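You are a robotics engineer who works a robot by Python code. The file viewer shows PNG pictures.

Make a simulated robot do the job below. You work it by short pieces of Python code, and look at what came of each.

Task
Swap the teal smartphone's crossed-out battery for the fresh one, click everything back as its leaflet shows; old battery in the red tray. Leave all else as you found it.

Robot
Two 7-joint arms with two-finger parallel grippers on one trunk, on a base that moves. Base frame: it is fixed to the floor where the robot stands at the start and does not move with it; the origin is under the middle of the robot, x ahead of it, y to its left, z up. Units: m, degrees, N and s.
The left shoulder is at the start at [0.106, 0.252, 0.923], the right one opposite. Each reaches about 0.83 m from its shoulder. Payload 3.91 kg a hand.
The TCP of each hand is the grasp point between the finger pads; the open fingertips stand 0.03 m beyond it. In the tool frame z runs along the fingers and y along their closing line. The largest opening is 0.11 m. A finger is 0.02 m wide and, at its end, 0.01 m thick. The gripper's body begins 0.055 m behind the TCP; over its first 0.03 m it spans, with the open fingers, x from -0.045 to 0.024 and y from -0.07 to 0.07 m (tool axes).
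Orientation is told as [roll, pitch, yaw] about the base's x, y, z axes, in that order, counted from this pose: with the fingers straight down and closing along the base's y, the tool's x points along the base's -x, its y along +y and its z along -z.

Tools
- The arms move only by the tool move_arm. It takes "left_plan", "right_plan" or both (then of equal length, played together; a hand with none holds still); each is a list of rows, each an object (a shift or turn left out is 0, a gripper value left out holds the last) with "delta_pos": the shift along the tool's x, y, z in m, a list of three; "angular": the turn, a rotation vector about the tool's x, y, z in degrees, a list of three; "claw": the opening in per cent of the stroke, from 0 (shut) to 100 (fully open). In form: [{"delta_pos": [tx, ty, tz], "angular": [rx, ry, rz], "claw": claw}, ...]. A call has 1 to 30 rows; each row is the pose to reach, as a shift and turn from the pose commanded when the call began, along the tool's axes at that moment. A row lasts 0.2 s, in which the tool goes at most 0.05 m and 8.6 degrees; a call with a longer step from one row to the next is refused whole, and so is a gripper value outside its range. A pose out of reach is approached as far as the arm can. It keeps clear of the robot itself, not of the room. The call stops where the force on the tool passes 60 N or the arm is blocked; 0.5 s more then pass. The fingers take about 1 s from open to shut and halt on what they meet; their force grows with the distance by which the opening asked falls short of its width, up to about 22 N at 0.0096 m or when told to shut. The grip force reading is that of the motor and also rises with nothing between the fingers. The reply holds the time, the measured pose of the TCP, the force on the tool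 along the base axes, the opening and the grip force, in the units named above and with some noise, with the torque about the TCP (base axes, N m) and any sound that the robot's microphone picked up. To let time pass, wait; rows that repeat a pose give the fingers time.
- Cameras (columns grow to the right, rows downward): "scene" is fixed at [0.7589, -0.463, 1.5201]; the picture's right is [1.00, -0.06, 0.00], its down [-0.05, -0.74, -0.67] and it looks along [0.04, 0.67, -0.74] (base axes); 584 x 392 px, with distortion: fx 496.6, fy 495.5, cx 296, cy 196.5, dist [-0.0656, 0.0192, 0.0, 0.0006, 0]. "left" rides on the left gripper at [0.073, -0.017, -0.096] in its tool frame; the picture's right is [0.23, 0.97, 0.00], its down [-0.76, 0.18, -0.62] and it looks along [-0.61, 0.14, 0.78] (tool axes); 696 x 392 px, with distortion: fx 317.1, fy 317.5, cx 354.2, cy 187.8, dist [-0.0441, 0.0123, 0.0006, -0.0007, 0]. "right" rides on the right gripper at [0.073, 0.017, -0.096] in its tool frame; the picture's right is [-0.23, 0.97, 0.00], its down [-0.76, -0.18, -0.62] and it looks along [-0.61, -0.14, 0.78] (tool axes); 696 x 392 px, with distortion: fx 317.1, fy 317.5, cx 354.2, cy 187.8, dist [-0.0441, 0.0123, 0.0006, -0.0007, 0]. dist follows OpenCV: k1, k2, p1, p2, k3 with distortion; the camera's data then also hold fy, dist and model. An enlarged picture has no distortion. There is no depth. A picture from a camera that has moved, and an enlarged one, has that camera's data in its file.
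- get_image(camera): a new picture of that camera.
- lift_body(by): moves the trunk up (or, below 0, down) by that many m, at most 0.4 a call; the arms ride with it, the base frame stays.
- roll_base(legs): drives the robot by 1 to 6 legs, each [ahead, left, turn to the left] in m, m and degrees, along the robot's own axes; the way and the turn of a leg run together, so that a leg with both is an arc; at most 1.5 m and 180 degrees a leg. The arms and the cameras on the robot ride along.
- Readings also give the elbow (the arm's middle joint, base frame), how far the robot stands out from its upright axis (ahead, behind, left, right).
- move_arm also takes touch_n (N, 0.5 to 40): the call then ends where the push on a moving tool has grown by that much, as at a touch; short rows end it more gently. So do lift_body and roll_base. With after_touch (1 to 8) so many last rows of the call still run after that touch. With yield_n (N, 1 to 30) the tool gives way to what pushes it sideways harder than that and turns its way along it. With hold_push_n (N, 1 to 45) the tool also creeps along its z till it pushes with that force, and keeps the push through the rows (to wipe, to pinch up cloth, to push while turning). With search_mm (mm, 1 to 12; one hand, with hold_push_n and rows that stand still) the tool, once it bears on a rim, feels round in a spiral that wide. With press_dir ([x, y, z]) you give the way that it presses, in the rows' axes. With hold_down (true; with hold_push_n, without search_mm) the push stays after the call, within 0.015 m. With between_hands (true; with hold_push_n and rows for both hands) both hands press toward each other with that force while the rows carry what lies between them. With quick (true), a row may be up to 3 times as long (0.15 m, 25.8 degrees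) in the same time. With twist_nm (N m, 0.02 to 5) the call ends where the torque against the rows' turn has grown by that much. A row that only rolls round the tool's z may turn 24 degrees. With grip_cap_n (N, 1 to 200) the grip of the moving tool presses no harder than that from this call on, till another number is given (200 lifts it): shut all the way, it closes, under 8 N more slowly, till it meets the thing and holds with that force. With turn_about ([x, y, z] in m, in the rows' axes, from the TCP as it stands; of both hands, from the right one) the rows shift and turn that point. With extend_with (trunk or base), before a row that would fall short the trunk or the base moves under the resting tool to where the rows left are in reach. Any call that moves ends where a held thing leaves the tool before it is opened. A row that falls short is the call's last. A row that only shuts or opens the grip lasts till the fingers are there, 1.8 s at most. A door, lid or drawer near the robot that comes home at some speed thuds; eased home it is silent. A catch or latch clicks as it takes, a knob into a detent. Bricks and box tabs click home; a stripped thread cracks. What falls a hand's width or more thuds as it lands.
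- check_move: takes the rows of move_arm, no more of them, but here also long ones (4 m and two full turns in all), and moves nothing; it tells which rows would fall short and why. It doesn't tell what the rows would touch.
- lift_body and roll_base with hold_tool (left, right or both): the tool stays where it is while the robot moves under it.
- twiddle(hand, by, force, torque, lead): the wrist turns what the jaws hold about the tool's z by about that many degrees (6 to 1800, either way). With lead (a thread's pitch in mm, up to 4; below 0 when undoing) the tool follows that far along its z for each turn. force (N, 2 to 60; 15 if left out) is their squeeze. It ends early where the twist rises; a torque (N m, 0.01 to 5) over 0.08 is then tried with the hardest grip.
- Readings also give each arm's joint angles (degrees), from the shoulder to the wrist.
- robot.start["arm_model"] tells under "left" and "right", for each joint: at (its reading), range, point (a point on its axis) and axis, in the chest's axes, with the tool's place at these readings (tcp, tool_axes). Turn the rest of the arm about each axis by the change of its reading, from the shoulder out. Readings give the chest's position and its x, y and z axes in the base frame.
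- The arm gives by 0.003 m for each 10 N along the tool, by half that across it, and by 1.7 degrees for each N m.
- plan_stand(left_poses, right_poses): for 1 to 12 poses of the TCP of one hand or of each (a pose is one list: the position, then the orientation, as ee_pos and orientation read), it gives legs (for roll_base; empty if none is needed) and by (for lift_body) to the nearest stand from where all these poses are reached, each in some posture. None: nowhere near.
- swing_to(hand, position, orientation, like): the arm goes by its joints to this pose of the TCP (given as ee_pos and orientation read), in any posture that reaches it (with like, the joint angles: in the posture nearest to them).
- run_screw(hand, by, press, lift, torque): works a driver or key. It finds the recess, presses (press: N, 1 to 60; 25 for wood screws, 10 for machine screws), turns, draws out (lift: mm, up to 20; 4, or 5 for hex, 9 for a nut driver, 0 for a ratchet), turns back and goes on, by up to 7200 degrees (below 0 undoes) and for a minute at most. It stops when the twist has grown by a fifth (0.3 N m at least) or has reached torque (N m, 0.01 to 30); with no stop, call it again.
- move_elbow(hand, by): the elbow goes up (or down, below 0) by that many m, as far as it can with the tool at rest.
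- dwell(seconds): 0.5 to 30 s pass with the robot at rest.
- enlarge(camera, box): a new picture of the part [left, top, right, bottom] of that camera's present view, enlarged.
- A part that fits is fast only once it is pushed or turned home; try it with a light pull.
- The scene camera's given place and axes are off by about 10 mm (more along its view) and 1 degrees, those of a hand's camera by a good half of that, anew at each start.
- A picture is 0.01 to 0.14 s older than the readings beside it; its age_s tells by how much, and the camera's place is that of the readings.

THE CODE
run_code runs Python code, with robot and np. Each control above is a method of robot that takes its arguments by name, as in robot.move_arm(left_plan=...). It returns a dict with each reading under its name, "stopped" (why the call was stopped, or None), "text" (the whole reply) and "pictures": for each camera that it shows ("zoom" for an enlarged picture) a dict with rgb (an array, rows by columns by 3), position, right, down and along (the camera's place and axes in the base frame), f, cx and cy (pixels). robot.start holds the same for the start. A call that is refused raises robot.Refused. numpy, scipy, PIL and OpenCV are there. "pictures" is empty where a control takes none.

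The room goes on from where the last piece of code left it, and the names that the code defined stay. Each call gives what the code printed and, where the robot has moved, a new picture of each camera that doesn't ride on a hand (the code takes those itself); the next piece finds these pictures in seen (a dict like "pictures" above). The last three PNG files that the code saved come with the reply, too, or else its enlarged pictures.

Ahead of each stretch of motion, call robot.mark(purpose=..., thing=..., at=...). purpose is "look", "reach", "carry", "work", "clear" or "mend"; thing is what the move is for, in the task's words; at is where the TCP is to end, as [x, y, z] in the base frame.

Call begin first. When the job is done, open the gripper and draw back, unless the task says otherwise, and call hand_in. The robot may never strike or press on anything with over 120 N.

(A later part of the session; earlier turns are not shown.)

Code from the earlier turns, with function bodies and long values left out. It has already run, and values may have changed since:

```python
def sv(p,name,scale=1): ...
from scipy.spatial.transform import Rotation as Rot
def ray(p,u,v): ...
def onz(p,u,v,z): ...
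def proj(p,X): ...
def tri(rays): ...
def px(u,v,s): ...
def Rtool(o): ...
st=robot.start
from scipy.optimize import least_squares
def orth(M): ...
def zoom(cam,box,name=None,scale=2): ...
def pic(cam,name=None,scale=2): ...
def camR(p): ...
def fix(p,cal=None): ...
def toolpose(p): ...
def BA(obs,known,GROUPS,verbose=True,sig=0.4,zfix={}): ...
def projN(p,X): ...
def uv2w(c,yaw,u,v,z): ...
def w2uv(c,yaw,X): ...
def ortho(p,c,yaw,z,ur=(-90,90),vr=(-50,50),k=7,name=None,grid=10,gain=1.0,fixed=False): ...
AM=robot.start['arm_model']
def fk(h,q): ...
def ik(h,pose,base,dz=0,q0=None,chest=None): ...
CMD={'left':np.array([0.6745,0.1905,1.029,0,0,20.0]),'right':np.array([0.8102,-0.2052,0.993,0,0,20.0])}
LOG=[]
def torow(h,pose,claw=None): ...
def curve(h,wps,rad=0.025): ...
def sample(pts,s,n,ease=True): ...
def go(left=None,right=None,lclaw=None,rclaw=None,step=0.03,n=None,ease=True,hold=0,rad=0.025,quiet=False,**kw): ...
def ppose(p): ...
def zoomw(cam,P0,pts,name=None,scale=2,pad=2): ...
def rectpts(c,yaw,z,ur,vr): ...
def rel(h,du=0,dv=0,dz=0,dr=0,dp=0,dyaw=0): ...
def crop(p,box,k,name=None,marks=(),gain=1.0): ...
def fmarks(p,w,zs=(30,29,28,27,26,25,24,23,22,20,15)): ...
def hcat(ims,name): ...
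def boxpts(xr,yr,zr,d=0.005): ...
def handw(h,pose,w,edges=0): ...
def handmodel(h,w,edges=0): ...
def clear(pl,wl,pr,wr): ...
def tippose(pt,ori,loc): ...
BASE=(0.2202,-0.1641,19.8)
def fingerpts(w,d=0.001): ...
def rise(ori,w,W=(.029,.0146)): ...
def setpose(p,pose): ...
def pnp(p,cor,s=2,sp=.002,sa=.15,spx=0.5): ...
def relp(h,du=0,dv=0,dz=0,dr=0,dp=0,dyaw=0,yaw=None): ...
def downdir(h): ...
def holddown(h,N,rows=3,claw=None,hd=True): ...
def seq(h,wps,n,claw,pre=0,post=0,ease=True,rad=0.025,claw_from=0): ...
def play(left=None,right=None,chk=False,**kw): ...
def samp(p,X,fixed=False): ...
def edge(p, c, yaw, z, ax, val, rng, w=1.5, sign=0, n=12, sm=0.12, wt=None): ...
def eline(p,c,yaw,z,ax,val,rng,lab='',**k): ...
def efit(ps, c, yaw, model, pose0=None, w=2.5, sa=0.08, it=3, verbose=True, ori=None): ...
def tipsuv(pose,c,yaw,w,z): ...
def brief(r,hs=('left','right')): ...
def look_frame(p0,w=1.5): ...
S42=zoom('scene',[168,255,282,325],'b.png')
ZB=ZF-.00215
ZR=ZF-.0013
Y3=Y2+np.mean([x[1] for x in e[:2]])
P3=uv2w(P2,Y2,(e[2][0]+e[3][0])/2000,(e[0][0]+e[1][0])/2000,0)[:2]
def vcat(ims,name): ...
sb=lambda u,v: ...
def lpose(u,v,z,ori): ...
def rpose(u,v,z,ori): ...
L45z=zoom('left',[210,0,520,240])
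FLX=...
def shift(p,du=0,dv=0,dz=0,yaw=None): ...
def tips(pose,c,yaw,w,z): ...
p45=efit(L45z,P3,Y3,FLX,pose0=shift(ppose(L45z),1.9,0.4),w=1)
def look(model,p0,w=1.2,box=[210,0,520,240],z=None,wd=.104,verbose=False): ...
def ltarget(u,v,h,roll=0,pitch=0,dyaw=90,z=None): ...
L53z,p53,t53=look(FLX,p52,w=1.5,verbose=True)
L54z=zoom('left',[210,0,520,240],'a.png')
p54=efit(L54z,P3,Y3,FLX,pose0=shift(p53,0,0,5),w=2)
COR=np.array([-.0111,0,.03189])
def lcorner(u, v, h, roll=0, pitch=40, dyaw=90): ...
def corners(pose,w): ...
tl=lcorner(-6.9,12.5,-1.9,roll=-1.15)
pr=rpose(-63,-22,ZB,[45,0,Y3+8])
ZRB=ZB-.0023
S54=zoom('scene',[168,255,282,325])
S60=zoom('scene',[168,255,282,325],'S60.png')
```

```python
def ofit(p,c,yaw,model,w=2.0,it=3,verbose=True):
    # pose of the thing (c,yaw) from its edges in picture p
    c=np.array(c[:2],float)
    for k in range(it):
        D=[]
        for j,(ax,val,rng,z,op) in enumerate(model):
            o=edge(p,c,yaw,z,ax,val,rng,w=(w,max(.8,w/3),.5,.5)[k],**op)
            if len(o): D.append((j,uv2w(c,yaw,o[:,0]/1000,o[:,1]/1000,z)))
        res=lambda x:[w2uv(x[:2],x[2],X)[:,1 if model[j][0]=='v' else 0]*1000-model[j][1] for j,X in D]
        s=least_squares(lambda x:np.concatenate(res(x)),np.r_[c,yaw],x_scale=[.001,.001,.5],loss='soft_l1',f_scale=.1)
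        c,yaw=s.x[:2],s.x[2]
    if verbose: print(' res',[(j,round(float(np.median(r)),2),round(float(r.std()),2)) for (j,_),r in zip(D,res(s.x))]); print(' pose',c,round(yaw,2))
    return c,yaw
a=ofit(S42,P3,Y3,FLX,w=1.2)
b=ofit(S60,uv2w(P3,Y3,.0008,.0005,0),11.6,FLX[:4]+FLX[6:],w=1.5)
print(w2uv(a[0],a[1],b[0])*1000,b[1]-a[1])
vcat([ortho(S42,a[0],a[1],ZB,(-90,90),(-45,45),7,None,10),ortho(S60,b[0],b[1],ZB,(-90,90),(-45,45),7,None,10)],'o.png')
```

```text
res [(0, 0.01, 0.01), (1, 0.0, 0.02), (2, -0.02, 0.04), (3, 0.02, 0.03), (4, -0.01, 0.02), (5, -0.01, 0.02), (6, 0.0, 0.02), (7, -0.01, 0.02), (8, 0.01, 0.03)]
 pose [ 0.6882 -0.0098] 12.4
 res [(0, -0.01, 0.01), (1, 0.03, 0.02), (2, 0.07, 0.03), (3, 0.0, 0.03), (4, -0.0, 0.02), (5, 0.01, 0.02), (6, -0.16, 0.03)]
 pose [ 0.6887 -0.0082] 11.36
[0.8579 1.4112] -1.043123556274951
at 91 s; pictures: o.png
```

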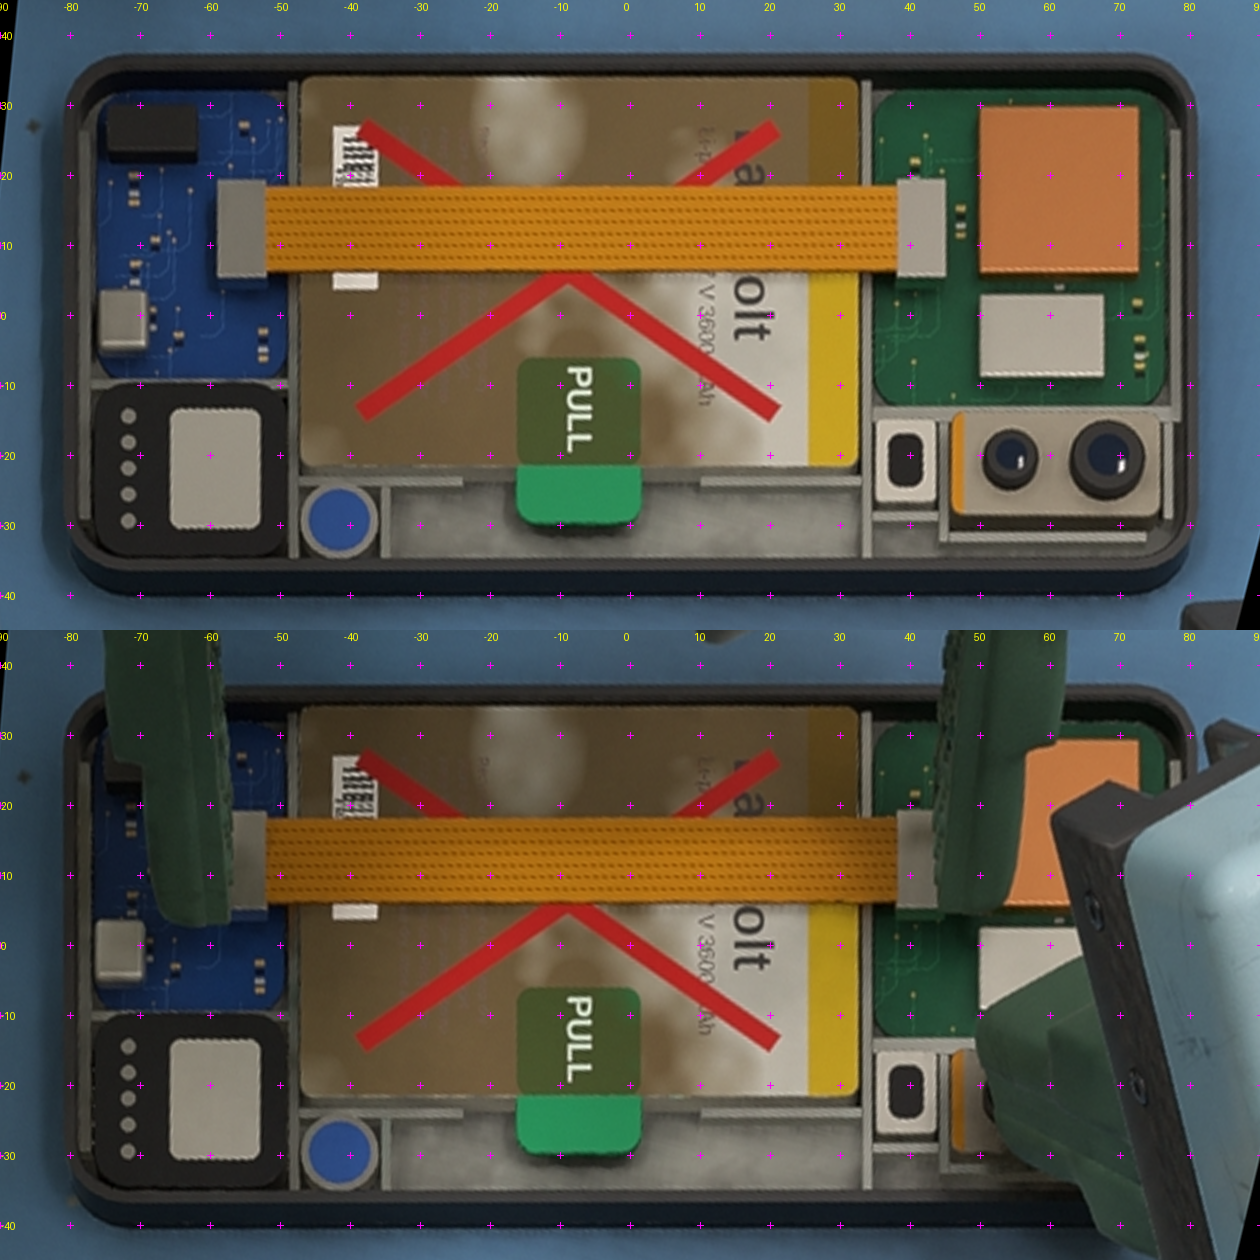

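```python
P3old,Y3old=P3.copy(),Y3
P3,Y3=b[0],b[1]+0.05; PY=Y3
r=LOG[-1]; brief(r)
CMD['right'][2]=0.8255
up=CMD['right'].copy(); up[2]=0.846
RT=rpose(12,-13,ZB+.0015,[45,0,Y3+9]); RU=RT.copy(); RU[2]+=0.008
LT=lcorner(-6.9,12.5,4,roll=-1.15)
print(RT,LT)
Rw=seq('right',[up,RU,RT],10,0,rad=.008); Lw=seq('left',[lcorner(-6.9,17,5.5,roll=-.5,pitch=24),LT],8,98)
play(Lw,Rw,chk=True)
for p,c in Lw: corners(p,.107)
print(robot.check_move(left_plan=[torow('left',p,c) for p,c in Lw+Lw[-1:]*2],right_plan=[torow('right',p,c) for p,c in Rw])['text'])
print(r.get('left joints'), [k for k in r.keys()])
```

```text
left t 90.7 pos [0.677, 0.0038, 0.844] [0.2, 9.2, 102.4] F [0.2, 0.1, -0.9] Fm None M [0.01, -0.02, 0.01] w 0.0986 ff 0.0 | cmd [  0.677    0.0038   0.844    0.2      9.2    102.4   ]
right t 90.7 pos [0.7621, -0.0332, 0.8352] [45.4, -0.5, 40.2] F [1.0, -0.2, 12.3] Fm None M [0.19, 0.06, -0.03] w 0.0 ff 17.3 | cmd [ 0.7621 -0.0327  0.8383 45.     -0.1    40.3   ]
  >> ['stopped in row 3 (left hand): the held thing left the tool; the commanded pose is now the measured one']
[ 0.7077 -0.0333  0.8372 45.      0.     20.4068] [  0.6765   0.0143   0.8428  -1.5011  39.9903 100.442 ]
[(9, 'fing', 'fing', 31), (11, 'fing', 'fing', 42), (9, 'fing', 'fing', 44), (8, 'fing', 'fing', 44), (11, 'fing', 'fing', 44), (16, 'fing', 'fing', 44), (22, 'fing', 'fing', 44), (28, 'fing', 'fing', 44), (32, 'fing', 'fing', 42), (33, 'fing', 'fing', 35)]
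 corners far/mid/near [[44.56, 20.29, 3.57], [-8.94, 19.55, 3.65], [-62.43, 18.8, 3.73]]
 corners far/mid/near [[45.17, 19.33, 4.1], [-8.33, 18.83, 4.01], [-61.82, 18.32, 3.93]]
 corners far/mid/near [[45.91, 18.13, 4.93], [-7.59, 17.9, 4.65], [-61.09, 17.66, 4.36]]
 corners far/mid/near [[46.46, 16.77, 5.52], [-7.04, 16.74, 5.02], [-60.54, 16.71, 4.52]]
 corners far/mid/near [[46.62, 15.32, 5.4], [-6.87, 15.36, 4.68], [-60.37, 15.4, 3.97]]
 corners far/mid/near [[46.62, 14.03, 5.14], [-6.87, 14.07, 4.25], [-60.37, 14.11, 3.36]]
 corners far/mid/near [[46.6, 13.06, 5.07], [-6.89, 13.08, 4.06], [-60.38, 13.1, 3.05]]
 corners far/mid/near [[46.59, 12.5, 5.07], [-6.9, 12.5, 4.0], [-60.39, 12.5, 2.93]]
every row is in reach
None ['stopped', 'text', 'time', 'left_ee_pos', 'left_orientation', 'left_contact_force', 'left_moment', 'left_width', 'left_finger_force', 'left_joint angles', 'left_elbow', 'right_ee_pos', 'right_orientation', 'right_contact_force', 'right_still pressing with', 'right_moment', 'right_width', 'right_finger_force', 'right_joint angles', 'right_elbow', "left joints allow a turn about the tool's z of", 'trunk travel left (down, up)', 'robot x, y, heading', 'stands out', 'chest position', 'chest axes', 'stopped in row 3 (left hand)', 'pictures']
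at 91 s; pictures: scene
```

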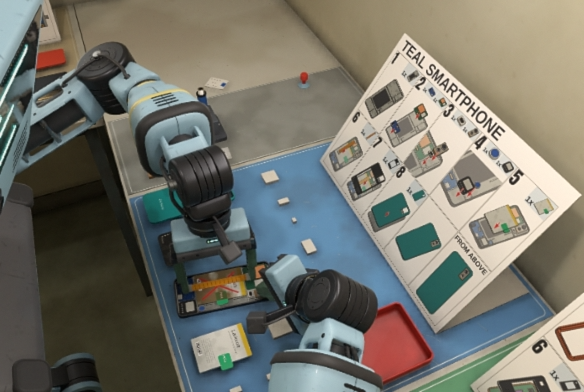

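```python
print(r['left_joint angles'],r['left_elbow'],BASE)
q=r['left_joint angles']
for p,c in Lw[1::2]:
    o=ik('left',p,BASE,q0=q); q=o[0]; print(o)
print(np.array(AM['left']['range']))
print(r['right_joint angles'],r['right_elbow'],ik('right',RT,BASE,q0=r['right_joint angles']))
print(r['right_still pressing with'])
```

```text
[145.7, 18.4, -90.9, 99.7, -71.7, 82.8, -16.3] [0.502, 0.2893, 1.0133] (0.2202, -0.1641, 19.8)
(array([138.,  22., -82., 103., -76.,  85., -16.]), 0.0, 30, array([0.5 , 0.31, 0.98]))
(array([133.,  27., -77., 105., -76.,  79., -19.]), 0.0, 36, array([0.48, 0.33, 0.95]))
(array([127.,  31., -73., 108., -76.,  74., -22.]), 0.0, 36, array([0.47, 0.35, 0.92]))
(array([123.,  33., -70., 109., -75.,  70., -24.]), 0.0, 35, array([0.46, 0.36, 0.9 ]))
[[ -66.  170.]
 [ -23.  147.]
 [-147.  147.]
 [   2.  144.]
 [-164.  164.]
 [-115.  115.]
 [-172.  172.]]
[123.9, 33.9, -73.8, 88.3, 122.4, -76.7, 32.6] [0.7325, -0.4139, 0.9067] (array([115.,  38., -63., 112., 101., -68.,  70.]), 0.0, 32, array([ 0.72, -0.45,  0.86]))
14
at 91 s; pictures: none, as the robot has not moved
```

```python
for rr in LOG[-14:]:
    if 'left_elbow' in rr: print(rr['time'],rr['left_ee_pos'],rr['left_orientation'],rr['left_elbow'],rr['left_joint angles'])
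def links(h,q,base):
    Rb=Rot.from_euler('z',base[2],degrees=True).as_matrix()
    Rc=Rb@np.array(st['chest axes']).T; pc=Rb@np.array(st['chest position'])+np.array([base[0],base[1],0])
    return np.array([Rc@p+pc for p in fk(h,q)[2]])
print(links('left',r['left_joint angles'],BASE).round(3))
for pit in (30,40):
  for q0 in ([123,33,-70,109,-75,70,-24],[140,30,-85,109,-70,70,-24],[155,30,-100,109,-60,70,-24]):
    o=ik('left',lcorner(-6.9,12.5,0,roll=-1.15,pitch=pit),BASE,q0=q0); print(pit,o,links('left',o[0],BASE)[5].round(3))
zoom('scene',[60,20,260,190],'z.png')
```

```text
72.3 [0.6193, 0.0835, 0.8403] [0.0, 0.1, 20.5] [0.4589, 0.3436, 0.997] [142.9, 30.5, -86.3, 113.4, -75.3, 94.8, -95.7]
74.3 [0.6184, 0.0832, 0.8402] [0.0, 0.2, 20.5] [0.4601, 0.3434, 0.9972] [142.9, 30.6, -86.3, 113.7, -75.3, 94.9, -95.6]
78.8 [0.6781, -0.0017, 0.8452] [-0.2, -0.2, 102.3] [0.5127, 0.2549, 1.0345] [149.2, 12.7, -93.9, 96.2, -71.1, 88.6, -15.0]
80.7 [0.6781, -0.0017, 0.845] [-0.2, -0.2, 102.3] [0.5119, 0.2596, 1.0328] [149.2, 12.8, -93.9, 96.2, -71.1, 88.5, -15.0]
81.4 [0.6776, -0.0018, 0.8452] [-0.2, -0.2, 102.3] [0.5119, 0.2596, 1.0328] [149.2, 12.8, -94.0, 96.2, -71.2, 88.5, -15.0]
82.3 [0.674, -0.0, 0.8399] [-0.3, -0.2, 102.4] [0.5113, 0.2613, 1.0311] [148.7, 13.0, -94.3, 97.1, -71.7, 87.9, -14.5]
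82.8 [0.6775, 0.0005, 0.8388] [-0.1, -0.1, 102.1] [0.5141, 0.2581, 1.0292] [148.5, 13.0, -94.3, 96.8, -71.9, 88.0, -15.2]
84.3 [0.6782, -0.0001, 0.8389] [-0.1, -0.1, 102.1] [0.5138, 0.2609, 1.0307] [148.5, 12.8, -94.3, 96.6, -72.0, 88.0, -15.3]
85.3 [0.6777, -0.0005, 0.8388] [0.1, 0.2, 102.0] [0.5139, 0.2598, 1.0292] [148.2, 13.2, -94.3, 96.6, -71.8, 87.9, -15.4]
86.2 [0.6774, -0.0005, 0.8388] [0.2, -0.2, 102.1] [0.5142, 0.2594, 1.0302] [148.3, 12.9, -94.4, 96.4, -71.8, 88.2, -15.4]
87.9 [0.6778, 0.0045, 0.8401] [0.0, 8.9, 102.1] [0.5032, 0.2862, 1.0149] [145.5, 18.5, -91.4, 100.1, -72.1, 82.5, -16.4]
88.6 [0.6778, 0.0046, 0.8384] [-0.2, 9.2, 102.3] [0.5005, 0.293, 1.0128] [145.3, 18.5, -91.3, 100.3, -72.4, 82.1, -16.1]
89.7 [0.6774, 0.0043, 0.8382] [-0.3, 9.2, 102.4] [0.5005, 0.293, 1.0128] [145.4, 18.6, -91.3, 100.6, -72.5, 82.0, -15.9]
90.7 [0.677, 0.0038, 0.844] [0.2, 9.2, 102.4] [0.502, 0.2893, 1.0133] [145.7, 18.4, -90.9, 99.7, -71.7, 82.8, -16.3]
[[0.259 0.043 0.924]
 [0.236 0.108 0.924]
 [0.311 0.169 0.949]
 [0.504 0.287 1.012]
 [0.577 0.214 1.022]
 [0.676 0.03  1.028]
 [0.677 0.022 0.973]]
30 (array([129.,  29., -75., 107., -77.,  76., -20.]), 0.0, 37, array([0.48, 0.34, 0.93])) [0.658 0.102 1.003]
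30 (array([129.,  29., -75., 107., -77.,  76., -20.]), 0.0, 37, array([0.48, 0.34, 0.93])) [0.658 0.102 1.003]
30 (array([129.,  29., -75., 107., -77.,  76., -20.]), 0.0, 37, array([0.48, 0.34, 0.93])) [0.658 0.102 1.003]
40 (array([123.,  33., -70., 109., -76.,  70., -24.]), 0.0, 35, array([0.46, 0.36, 0.9 ])) [0.651 0.133 0.989]
40 (array([123.,  33., -70., 109., -76.,  70., -24.]), 0.0, 35, array([0.46, 0.36, 0.9 ])) [0.651 0.133 0.989]
40 (array([123.,  33., -70., 109., -76.,  70., -24.]), 0.0, 35, array([0.46, 0.36, 0.9 ])) [0.651 0.133 0.989]
at 91 s; pictures: z.png
```

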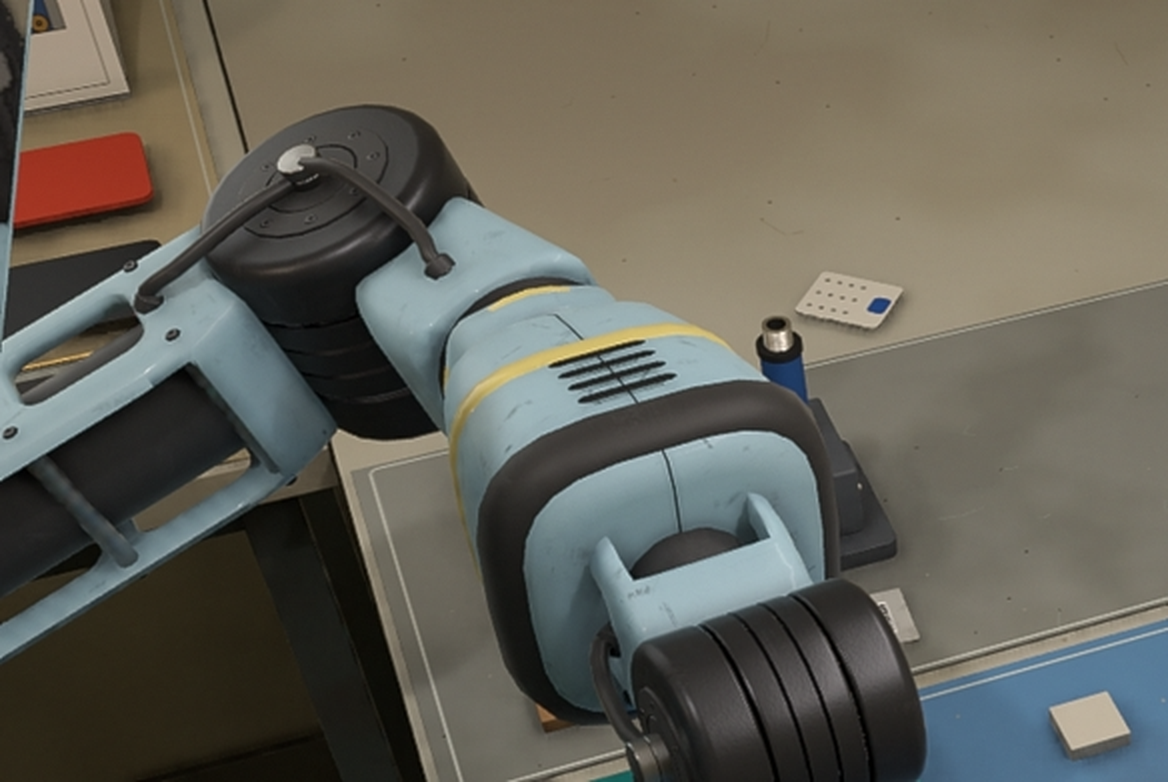

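```python
last=None
for rr in LOG:
    if 'right_elbow' in rr:
        e=np.array(rr['right_elbow'])
        if last is None or np.linalg.norm(e-last)>.008: print(rr['time'],rr['right_ee_pos'],rr['right_orientation'],rr['right_elbow'],rr['right_joint angles']); last=e
print(links('right',r['right_joint angles'],BASE).round(3))
for yw in (9,18,28):
    o=ik('right',rpose(12,-13,ZB,[45,0,Y3+yw]),BASE,q0=r['right_joint angles']); print(o,links('right',o[0],BASE)[5].round(3))
```

```text
4.7 [0.7715, -0.3408, 0.9194] [0.0, 0.0, 20.0] [0.6471, -0.591, 0.9786] [148.8, 66.9, -78.8, 111.3, 108.3, -113.3, 48.9]
15.3 [0.7579, -0.0317, 0.8519] [44.7, 2.7, 17.9] [0.7276, -0.4516, 0.9315] [130.2, 40.3, -79.7, 101.2, 115.6, -61.5, 60.4]
18.1 [0.7577, -0.0307, 0.8387] [45.7, 1.7, 16.9] [0.7282, -0.4548, 0.9207] [128.2, 40.9, -80.0, 102.6, 113.1, -58.7, 60.8]
23.9 [0.7829, -0.1105, 0.8602] [45.0, 2.1, 16.9] [0.7022, -0.5107, 0.9281] [128.4, 51.4, -76.1, 103.0, 119.9, -66.8, 52.8]
28.8 [0.7149, -0.0282, 0.8484] [45.0, 7.9, 20.0] [0.7282, -0.4479, 0.9247] [129.1, 39.6, -79.5, 105.8, 117.3, -61.3, 65.4]
66.5 [0.7822, -0.1122, 0.8699] [44.9, 7.9, 19.9] [0.7106, -0.4975, 0.927] [127.8, 48.9, -74.0, 98.0, 124.7, -73.8, 51.9]
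78.8 [0.7632, -0.0322, 0.8504] [45.0, 0.0, 40.3] [0.7348, -0.4144, 0.9151] [125.8, 33.6, -74.0, 87.9, 123.3, -78.0, 33.7]
81.4 [0.7616, -0.0333, 0.8353] [45.4, -0.6, 40.2] [0.734, -0.4172, 0.904] [124.0, 33.9, -73.8, 88.4, 122.4, -76.8, 32.7]
[[ 0.383 -0.3    0.924]
 [ 0.406 -0.366  0.924]
 [ 0.503 -0.39   0.915]
 [ 0.736 -0.419  0.901]
 [ 0.792 -0.336  0.92 ]
 [ 0.853 -0.141  0.966]
 [ 0.827 -0.111  0.927]]
(array([115.,  38., -63., 112., 100., -68.,  70.]), 0.0, 32, array([ 0.72, -0.45,  0.86])) [ 0.755 -0.158  0.971]
(array([115.,  36., -63., 107., 107., -73.,  58.]), 0.0, 37, array([ 0.73, -0.44,  0.86])) [ 0.774 -0.148  0.968]
(array([117.,  33., -64., 100., 114., -78.,  46.]), 0.0, 37, array([ 0.73, -0.42,  0.87])) [ 0.798 -0.133  0.973]
at 91 s; pictures: none, as the robot has not moved
```

```python
PIT=32
LT=lcorner(-6.9,12.0,2.5,roll=-1.15,pitch=PIT)
Rw=seq('right',[up,RU,RT],9,0,rad=.008); Lw=seq('left',[lcorner(-6.9,17,4.5,roll=-.5,pitch=20),LT],8,98)
robot.mark(purpose='reach',thing='flex cable (and hold the phone down beside it)',at=[float(x) for x in LT[:3]])
r=play(Lw,Rw); print(r['left_elbow'],r['right_elbow'])
S61=zoom('scene',[168,255,282,325],'S61.png')
L61=zoom('left',[210,0,520,240],'L61.png')
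```

```text
left t 93.3 pos [0.6793, 0.0084, 0.8419] [-1.2, 31.6, 100.6] F [0.2, -0.1, 0.0] Fm None M [0.0, -0.04, 0.02] w 0.1076 ff 0.0 | cmd [  0.6775   0.0094   0.8427  -1.356   31.9928 100.6883]
right t 93.3 pos [0.7069, -0.034, 0.8408] [44.9, 0.2, 20.5] F [0.0, 0.5, 0.4] Fm None M [-0.01, 0.0, -0.05] w 0.0 ff 17.2 | cmd [ 0.7077 -0.0333  0.8372 45.      0.     20.4068]
[0.466, 0.3433, 0.9588] [0.7254, -0.4582, 0.9201]
at 93 s; pictures: scene, S61.png, L61.png
```

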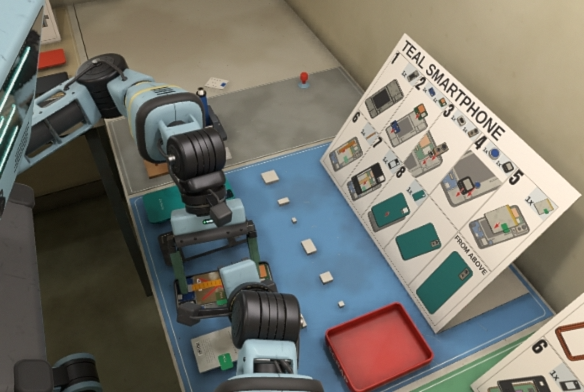

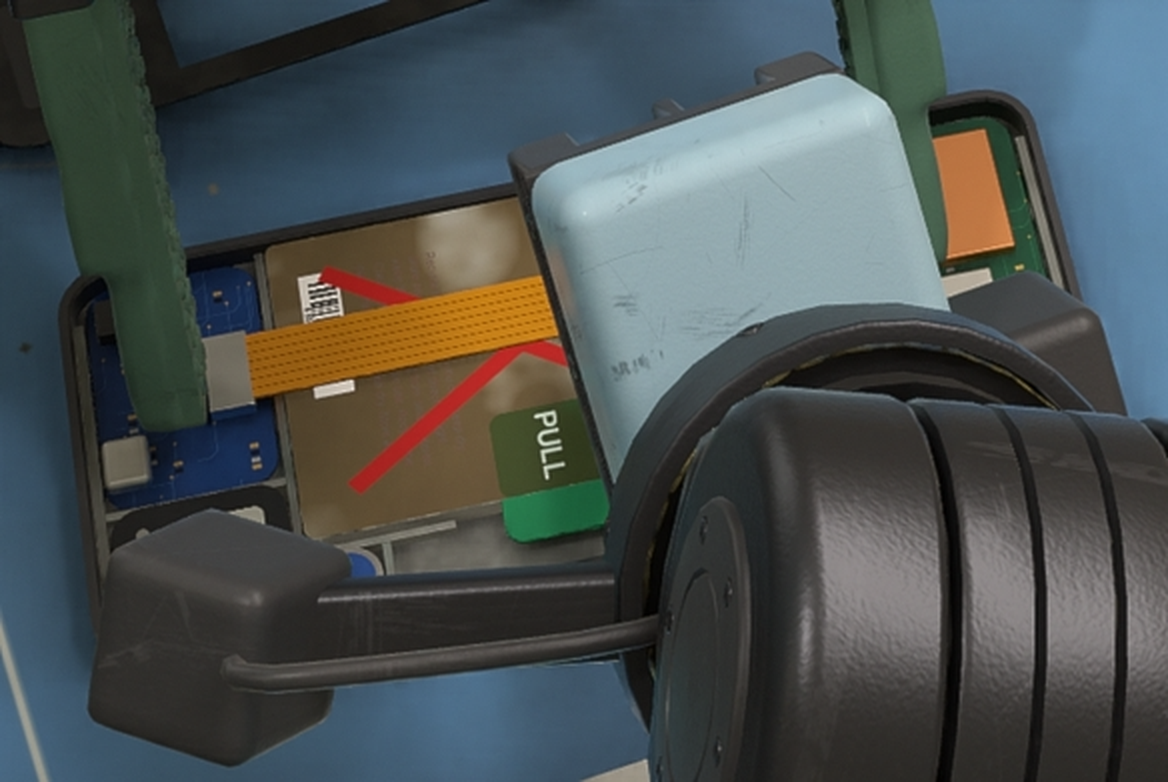

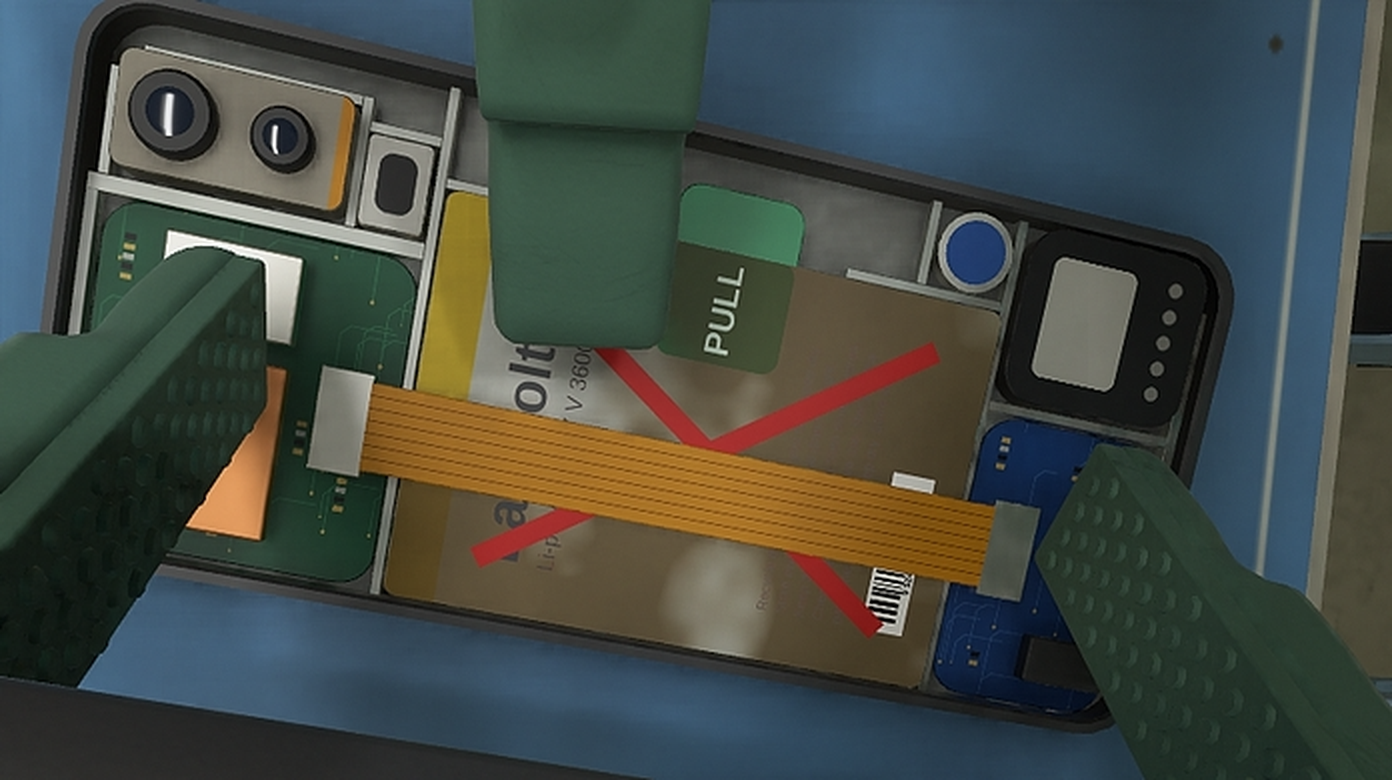

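```python
CMD['right'][:3]=r['right_ee_pos']
p=efit(L61,P3,Y3,FLX,w=3.0); p=efit(L61,P3,Y3,FLX,pose0=p,w=1.0); corners(p,.1076); pl=p
ortho(setpose(L61,p),P3,Y3,ZB,(-90,90),(-45,45),7,'o.png',10)
```

```text
res [(0, -0.07, 0.16), (1, 0.01, 0.01), (2, 0.04, 0.01), (3, 0.0, 0.02), (4, 0.05, 0.02), (5, -0.02, 0.02), (6, -0.06, 0.01), (7, 0.05, 0.01), (8, -0.28, 0.06)]
 pose [  0.6803   0.01     0.843   -1.1707  31.6446 100.5741] d [-0.1   0.92  0.79] [ 0.    0.   -0.15]
 res [(0, -0.07, 0.16), (1, 0.01, 0.01), (2, 0.04, 0.01), (3, 0.0, 0.02), (4, 0.05, 0.02), (5, -0.02, 0.02), (6, -0.06, 0.01), (7, 0.05, 0.01), (8, -0.28, 0.06)]
 pose [  0.6803   0.01     0.843   -1.1707  31.6446 100.5741] d [-0.1   0.92  0.79] [ 0.    0.   -0.15]
 corners far/mid/near [[49.67, 12.03, 3.68], [-4.12, 12.24, 2.74], [-57.91, 12.44, 1.81]]
at 93 s; pictures: o.png
```

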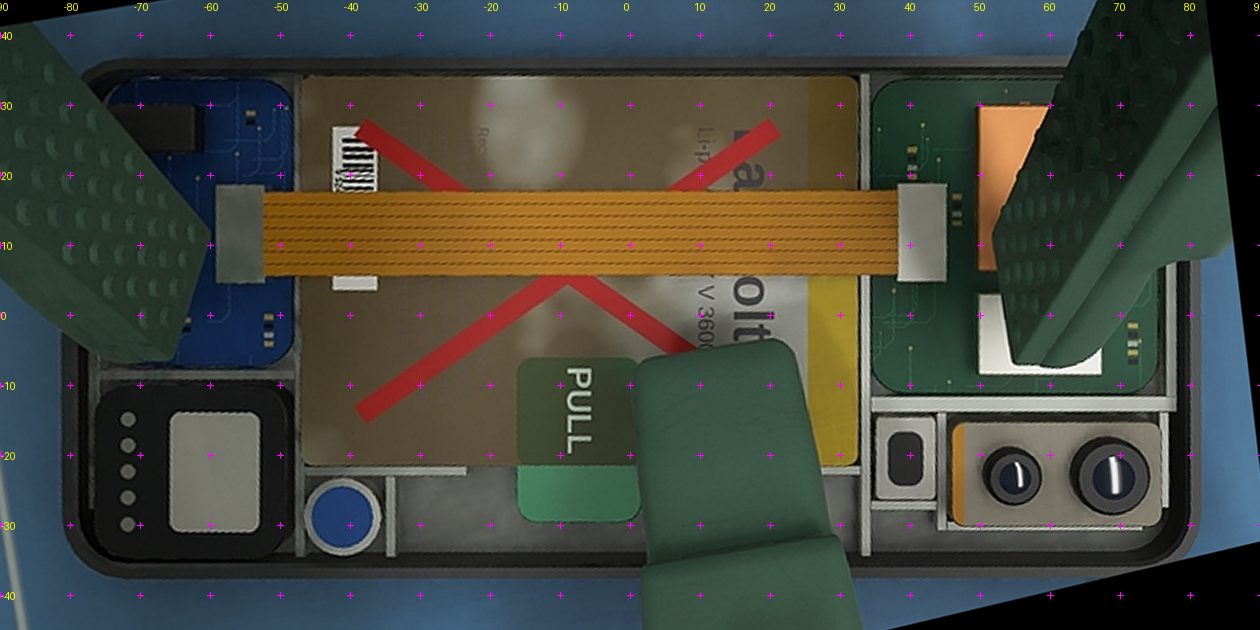

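```python
robot.mark(purpose='work',thing='hold the phone down',at=[float(x) for x in relp('right',dz=-5)[:3]])
r=play(seq('left',[relp('left',-2.9,0,-0.6)],2,98),seq('right',[relp('right',0,1,-4.5)],2,0))
r=holddown('right',16)
L62=zoom('left',[210,0,520,240],'L62.png')
FL2=FLX[1:]
pl=efit(L62,P3,Y3,FL2,pose0=shift(pl,-2.9,0,-.6),w=2.0); corners(pl,.1076)
R62=pic('right','R62.png')
```

```text
left t 94.1 pos [0.6758, 0.0081, 0.8408] [-1.2, 31.6, 100.6] F [-0.4, 0.3, 0.7] Fm None M [-0.02, 0.05, 0.01] w 0.1076 ff 0.0 | cmd [  0.6746   0.0088   0.8421  -1.356   31.9928 100.6883]
right t 94.1 pos [0.7063, -0.0326, 0.837] [45.0, 0.2, 20.6] F [0.0, 0.3, 0.6] Fm None M [-0.02, 0.02, -0.02] w 0.0 ff 16.9 | cmd [ 0.7067 -0.033   0.8363 45.      0.     20.4068]
left t 94.8 pos [0.6755, 0.0072, 0.8425] [-1.3, 31.6, 100.6] F [0.1, 0.7, -0.2] Fm [-0.35, -0.09, 0.1] M [0.02, -0.01, 0.0] w 0.1076 ff 0.1 | cmd [  0.6746   0.0088   0.8421  -1.356   31.9928 100.6883]
right t 94.8 pos [0.7067, -0.0331, 0.8355] [45.7, -0.2, 20.6] F [-0.6, -1.8, 16.9] Fm [-0.85, -1.05, 10.88] M [0.24, 0.09, 0.12] w 0.0 ff 17.4 | cmd [ 0.7067 -0.033   0.8363 45.      0.     20.4068]
 res [(0, 0.02, 0.01), (1, 0.03, 0.02), (2, -0.01, 0.02), (3, 0.07, 0.02), (4, -0.03, 0.02), (5, -0.06, 0.02), (6, 0.04, 0.02), (7, -0.27, 0.06)]
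 pose [  0.6766   0.0084   0.8431  -1.3857  31.6436 100.476 ] d [1.33 1.05 1.81] [0.   0.   0.01]
 corners far/mid/near [[45.86, 11.24, 4.03], [-7.93, 11.44, 2.92], [-61.71, 11.63, 1.81]]
at 95 s; pictures: scene, L62.png, R62.png
```

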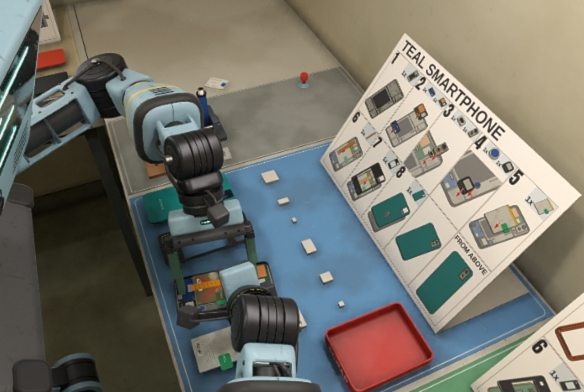

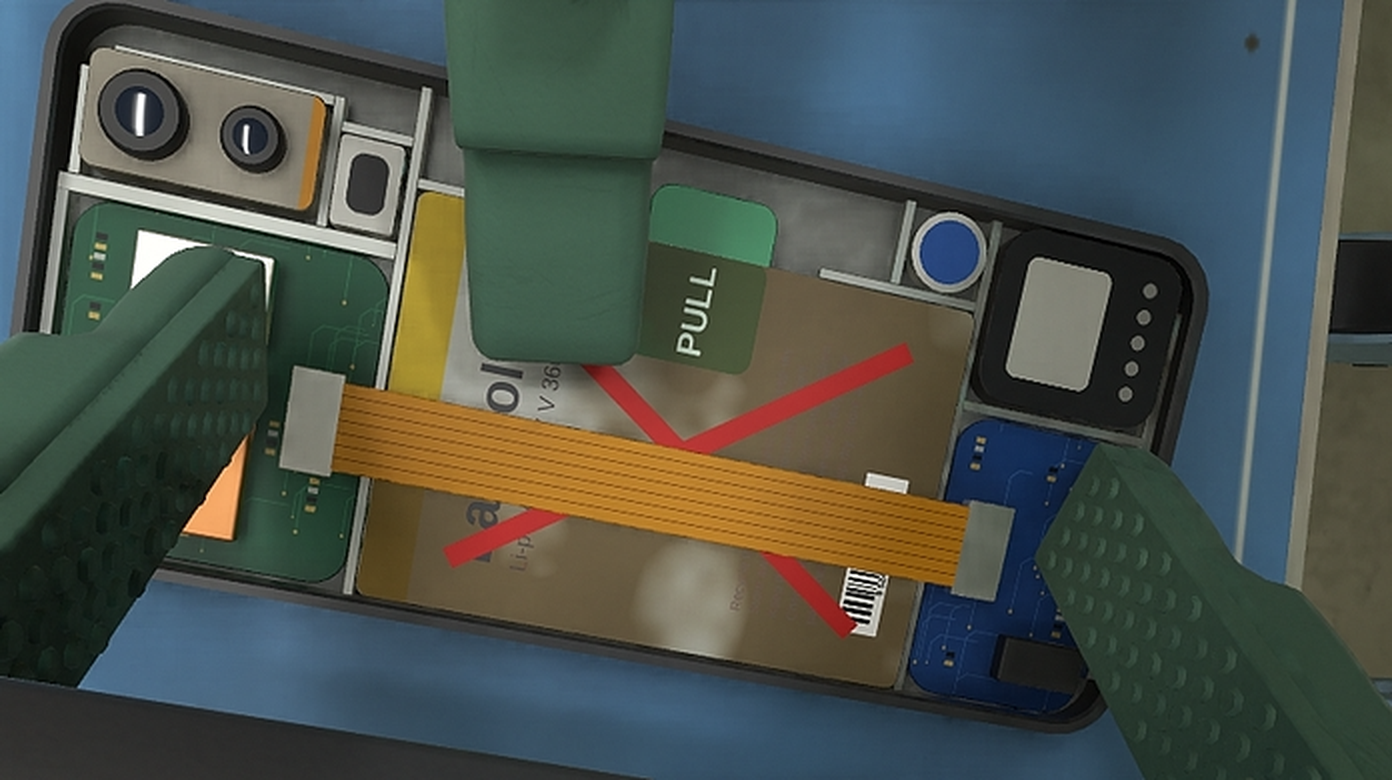

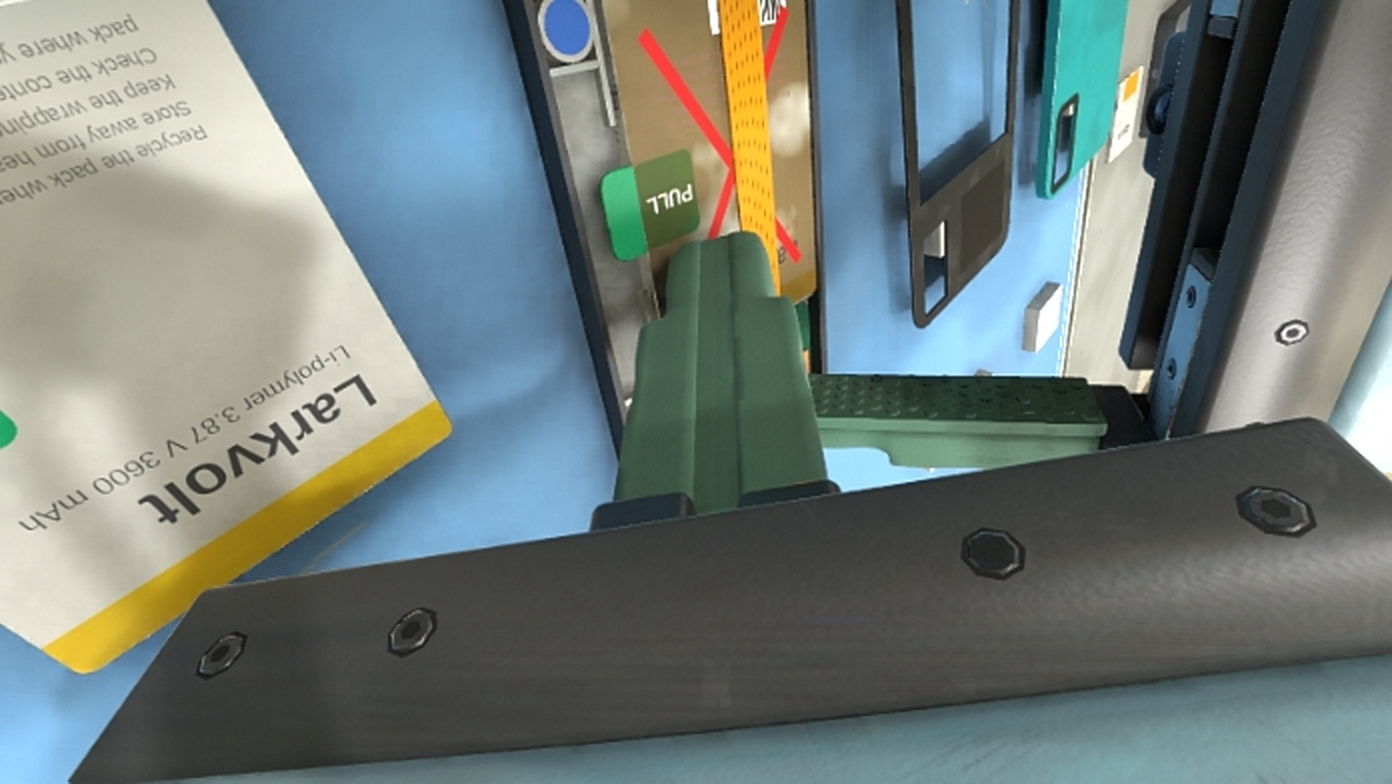

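```python
T=relp('left',0.9,0.5,-5.6)
robot.mark(purpose='reach',thing='flex cable',at=[float(x) for x in T[:3]])
r=play(seq('left',[relp('left',0.9,0.5,-2),T],3,98,post=2))
L63=zoom('left',[210,0,520,240],'L63.png')
pl=efit(L63,P3,Y3,FL2,pose0=shift(pl,.9,.5,-5),w=1.5); corners(pl,.1076)
S63=zoom('scene',[168,255,282,325],'S63.png')
```

```text
left t 96.0 pos [0.6754, 0.0088, 0.837] [-1.5, 31.8, 100.4] F [-0.2, -0.3, 2.4] Fm [1.07, -0.32, 3.01] M [-0.02, -0.04, -0.01] w 0.1079 ff 0.3 | cmd [  0.6754   0.0095   0.8365  -1.356   31.9928 100.6883]
right t 96.0 pos [0.7067, -0.0331, 0.8355] [45.8, -0.2, 20.4] F [-0.5, -0.4, 15.8] Fm [-0.18, -0.98, 16.06] M [0.2, 0.14, 0.1] w 0.0 ff 17.5 | cmd [ 0.7067 -0.033   0.8363 45.      0.     20.4068]
 res [(0, 0.02, 0.01), (1, 0.02, 0.02), (2, -0.0, 0.01), (3, 0.04, 0.02), (4, -0.04, 0.02), (5, -0.07, 0.02), (6, 0.05, 0.02), (7, -0.3, 0.06)]
 pose [  0.6767   0.0093   0.8381  -1.4629  31.7912 100.4376] d [2.2  1.75 1.45] [ 0.    0.   -0.12]
 corners far/mid/near [[46.21, 12.0, -0.9], [-7.58, 12.19, -2.07], [-61.37, 12.37, -3.24]]
at 96 s; pictures: scene, L63.png, S63.png
```

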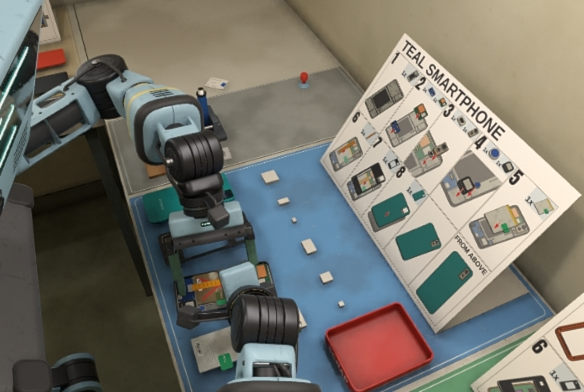

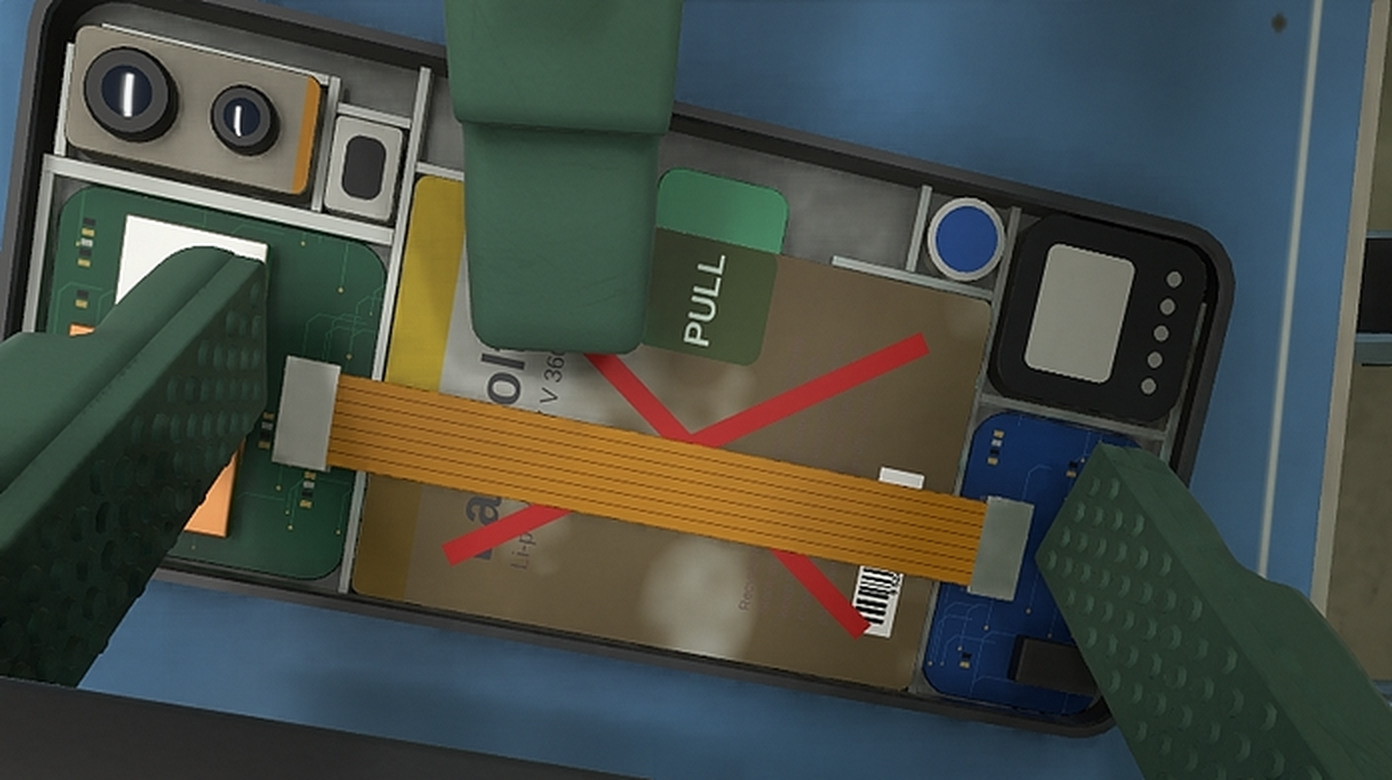

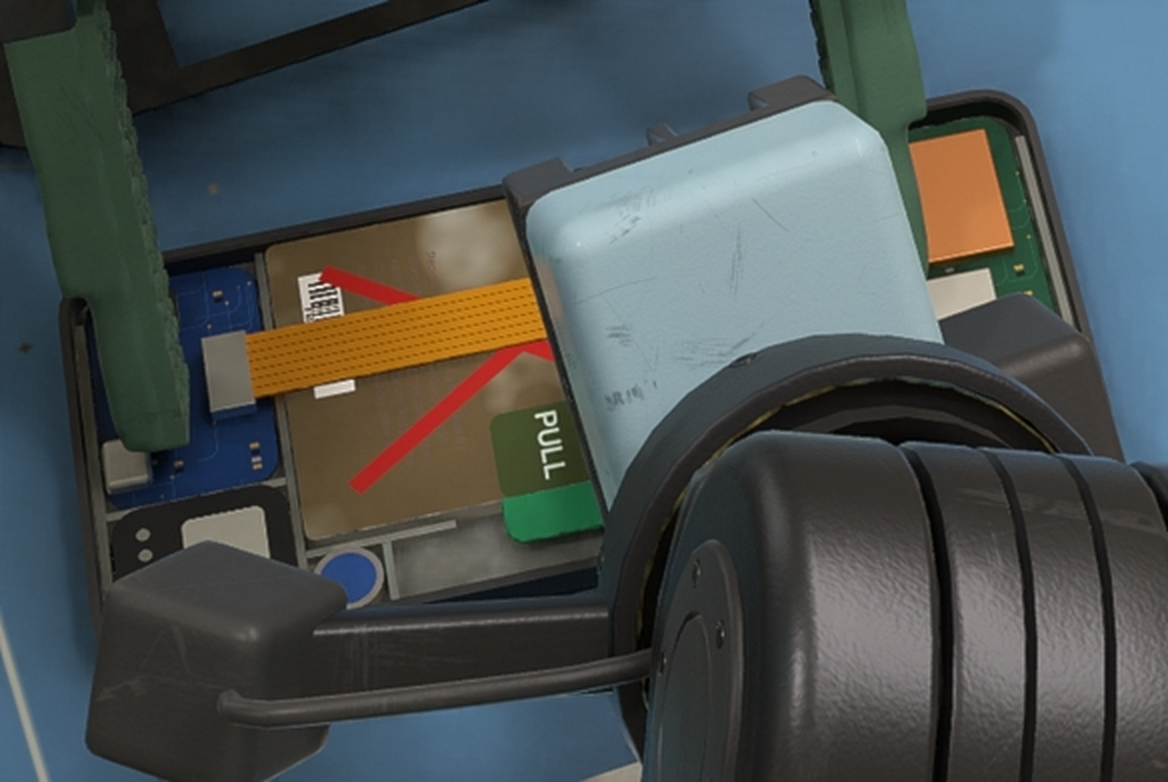

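```python
T=relp('left',0.4,0,9)
robot.mark(purpose='work',thing='flex cable (unplug it)',at=[float(x) for x in T[:3]])
r=play([(CMD['left'].copy(),86)]*2)
L64=zoom('left',[210,0,520,240],'L64.png')
pl=efit(L64,P3,Y3,FL2[:3]+FL2[5:],pose0=pl,w=1.2); corners(pl,.104); FLGRIP=CMD['left'].copy(); FLpose=pl.copy()
r=play(seq('left',[T],6,86,ease=False))
L65=zoom('left',[210,0,520,240],'L65.png')
S65=zoom('scene',[168,255,282,325],'S65.png')
```

```text
left t 96.8 pos [0.6764, 0.0084, 0.8371] [-1.7, 31.8, 100.5] F [2.2, 0.7, 4.2] Fm [0.9, 0.45, 2.63] M [-0.03, -0.03, 0.02] w 0.1031 ff 19.2 | cmd [  0.6754   0.0095   0.8365  -1.356   31.9928 100.6883]
right t 96.8 pos [0.7067, -0.033, 0.8355] [45.9, -0.2, 20.6] F [-0.2, -1.4, 17.2] Fm [-0.02, -1.17, 16.26] M [0.18, 0.13, 0.04] w 0.0 ff 17.1 | cmd [ 0.7067 -0.033   0.8363 45.      0.     20.4068]
 res [(0, 0.04, 0.02), (1, 0.0, 0.01), (2, -0.0, 0.02), (3, -0.01, 0.01), (4, 0.01, 0.02), (5, -0.28, 0.06)]
 pose [  0.6774   0.0093   0.8382  -1.6086  31.795  100.3966] d [1.49 0.38 0.67] [-0.    0.   -0.14]
 corners far/mid/near [[45.12, 11.96, -0.73], [-6.87, 12.1, -1.98], [-58.85, 12.25, -3.22]]
left t 99.1 pos [0.6762, 0.0082, 0.8437] [-1.6, 31.7, 100.5] F [1.2, -0.1, 0.7] Fm None M [0.01, -0.02, -0.02] w 0.1031 ff 18.8 | cmd [  0.6758   0.0095   0.8455  -1.356   31.9928 100.6883]
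right t 99.1 pos [0.7067, -0.033, 0.8355] [45.9, -0.2, 20.5] F [-0.5, -0.7, 16.1] Fm None M [0.23, 0.1, 0.05] w 0.0 ff 17.0 | cmd [ 0.7067 -0.033   0.8363 45.      0.     20.4068]
  >> ['heard: pop']
at 99 s; pictures: scene, L64.png, L65.png, S65.png
```

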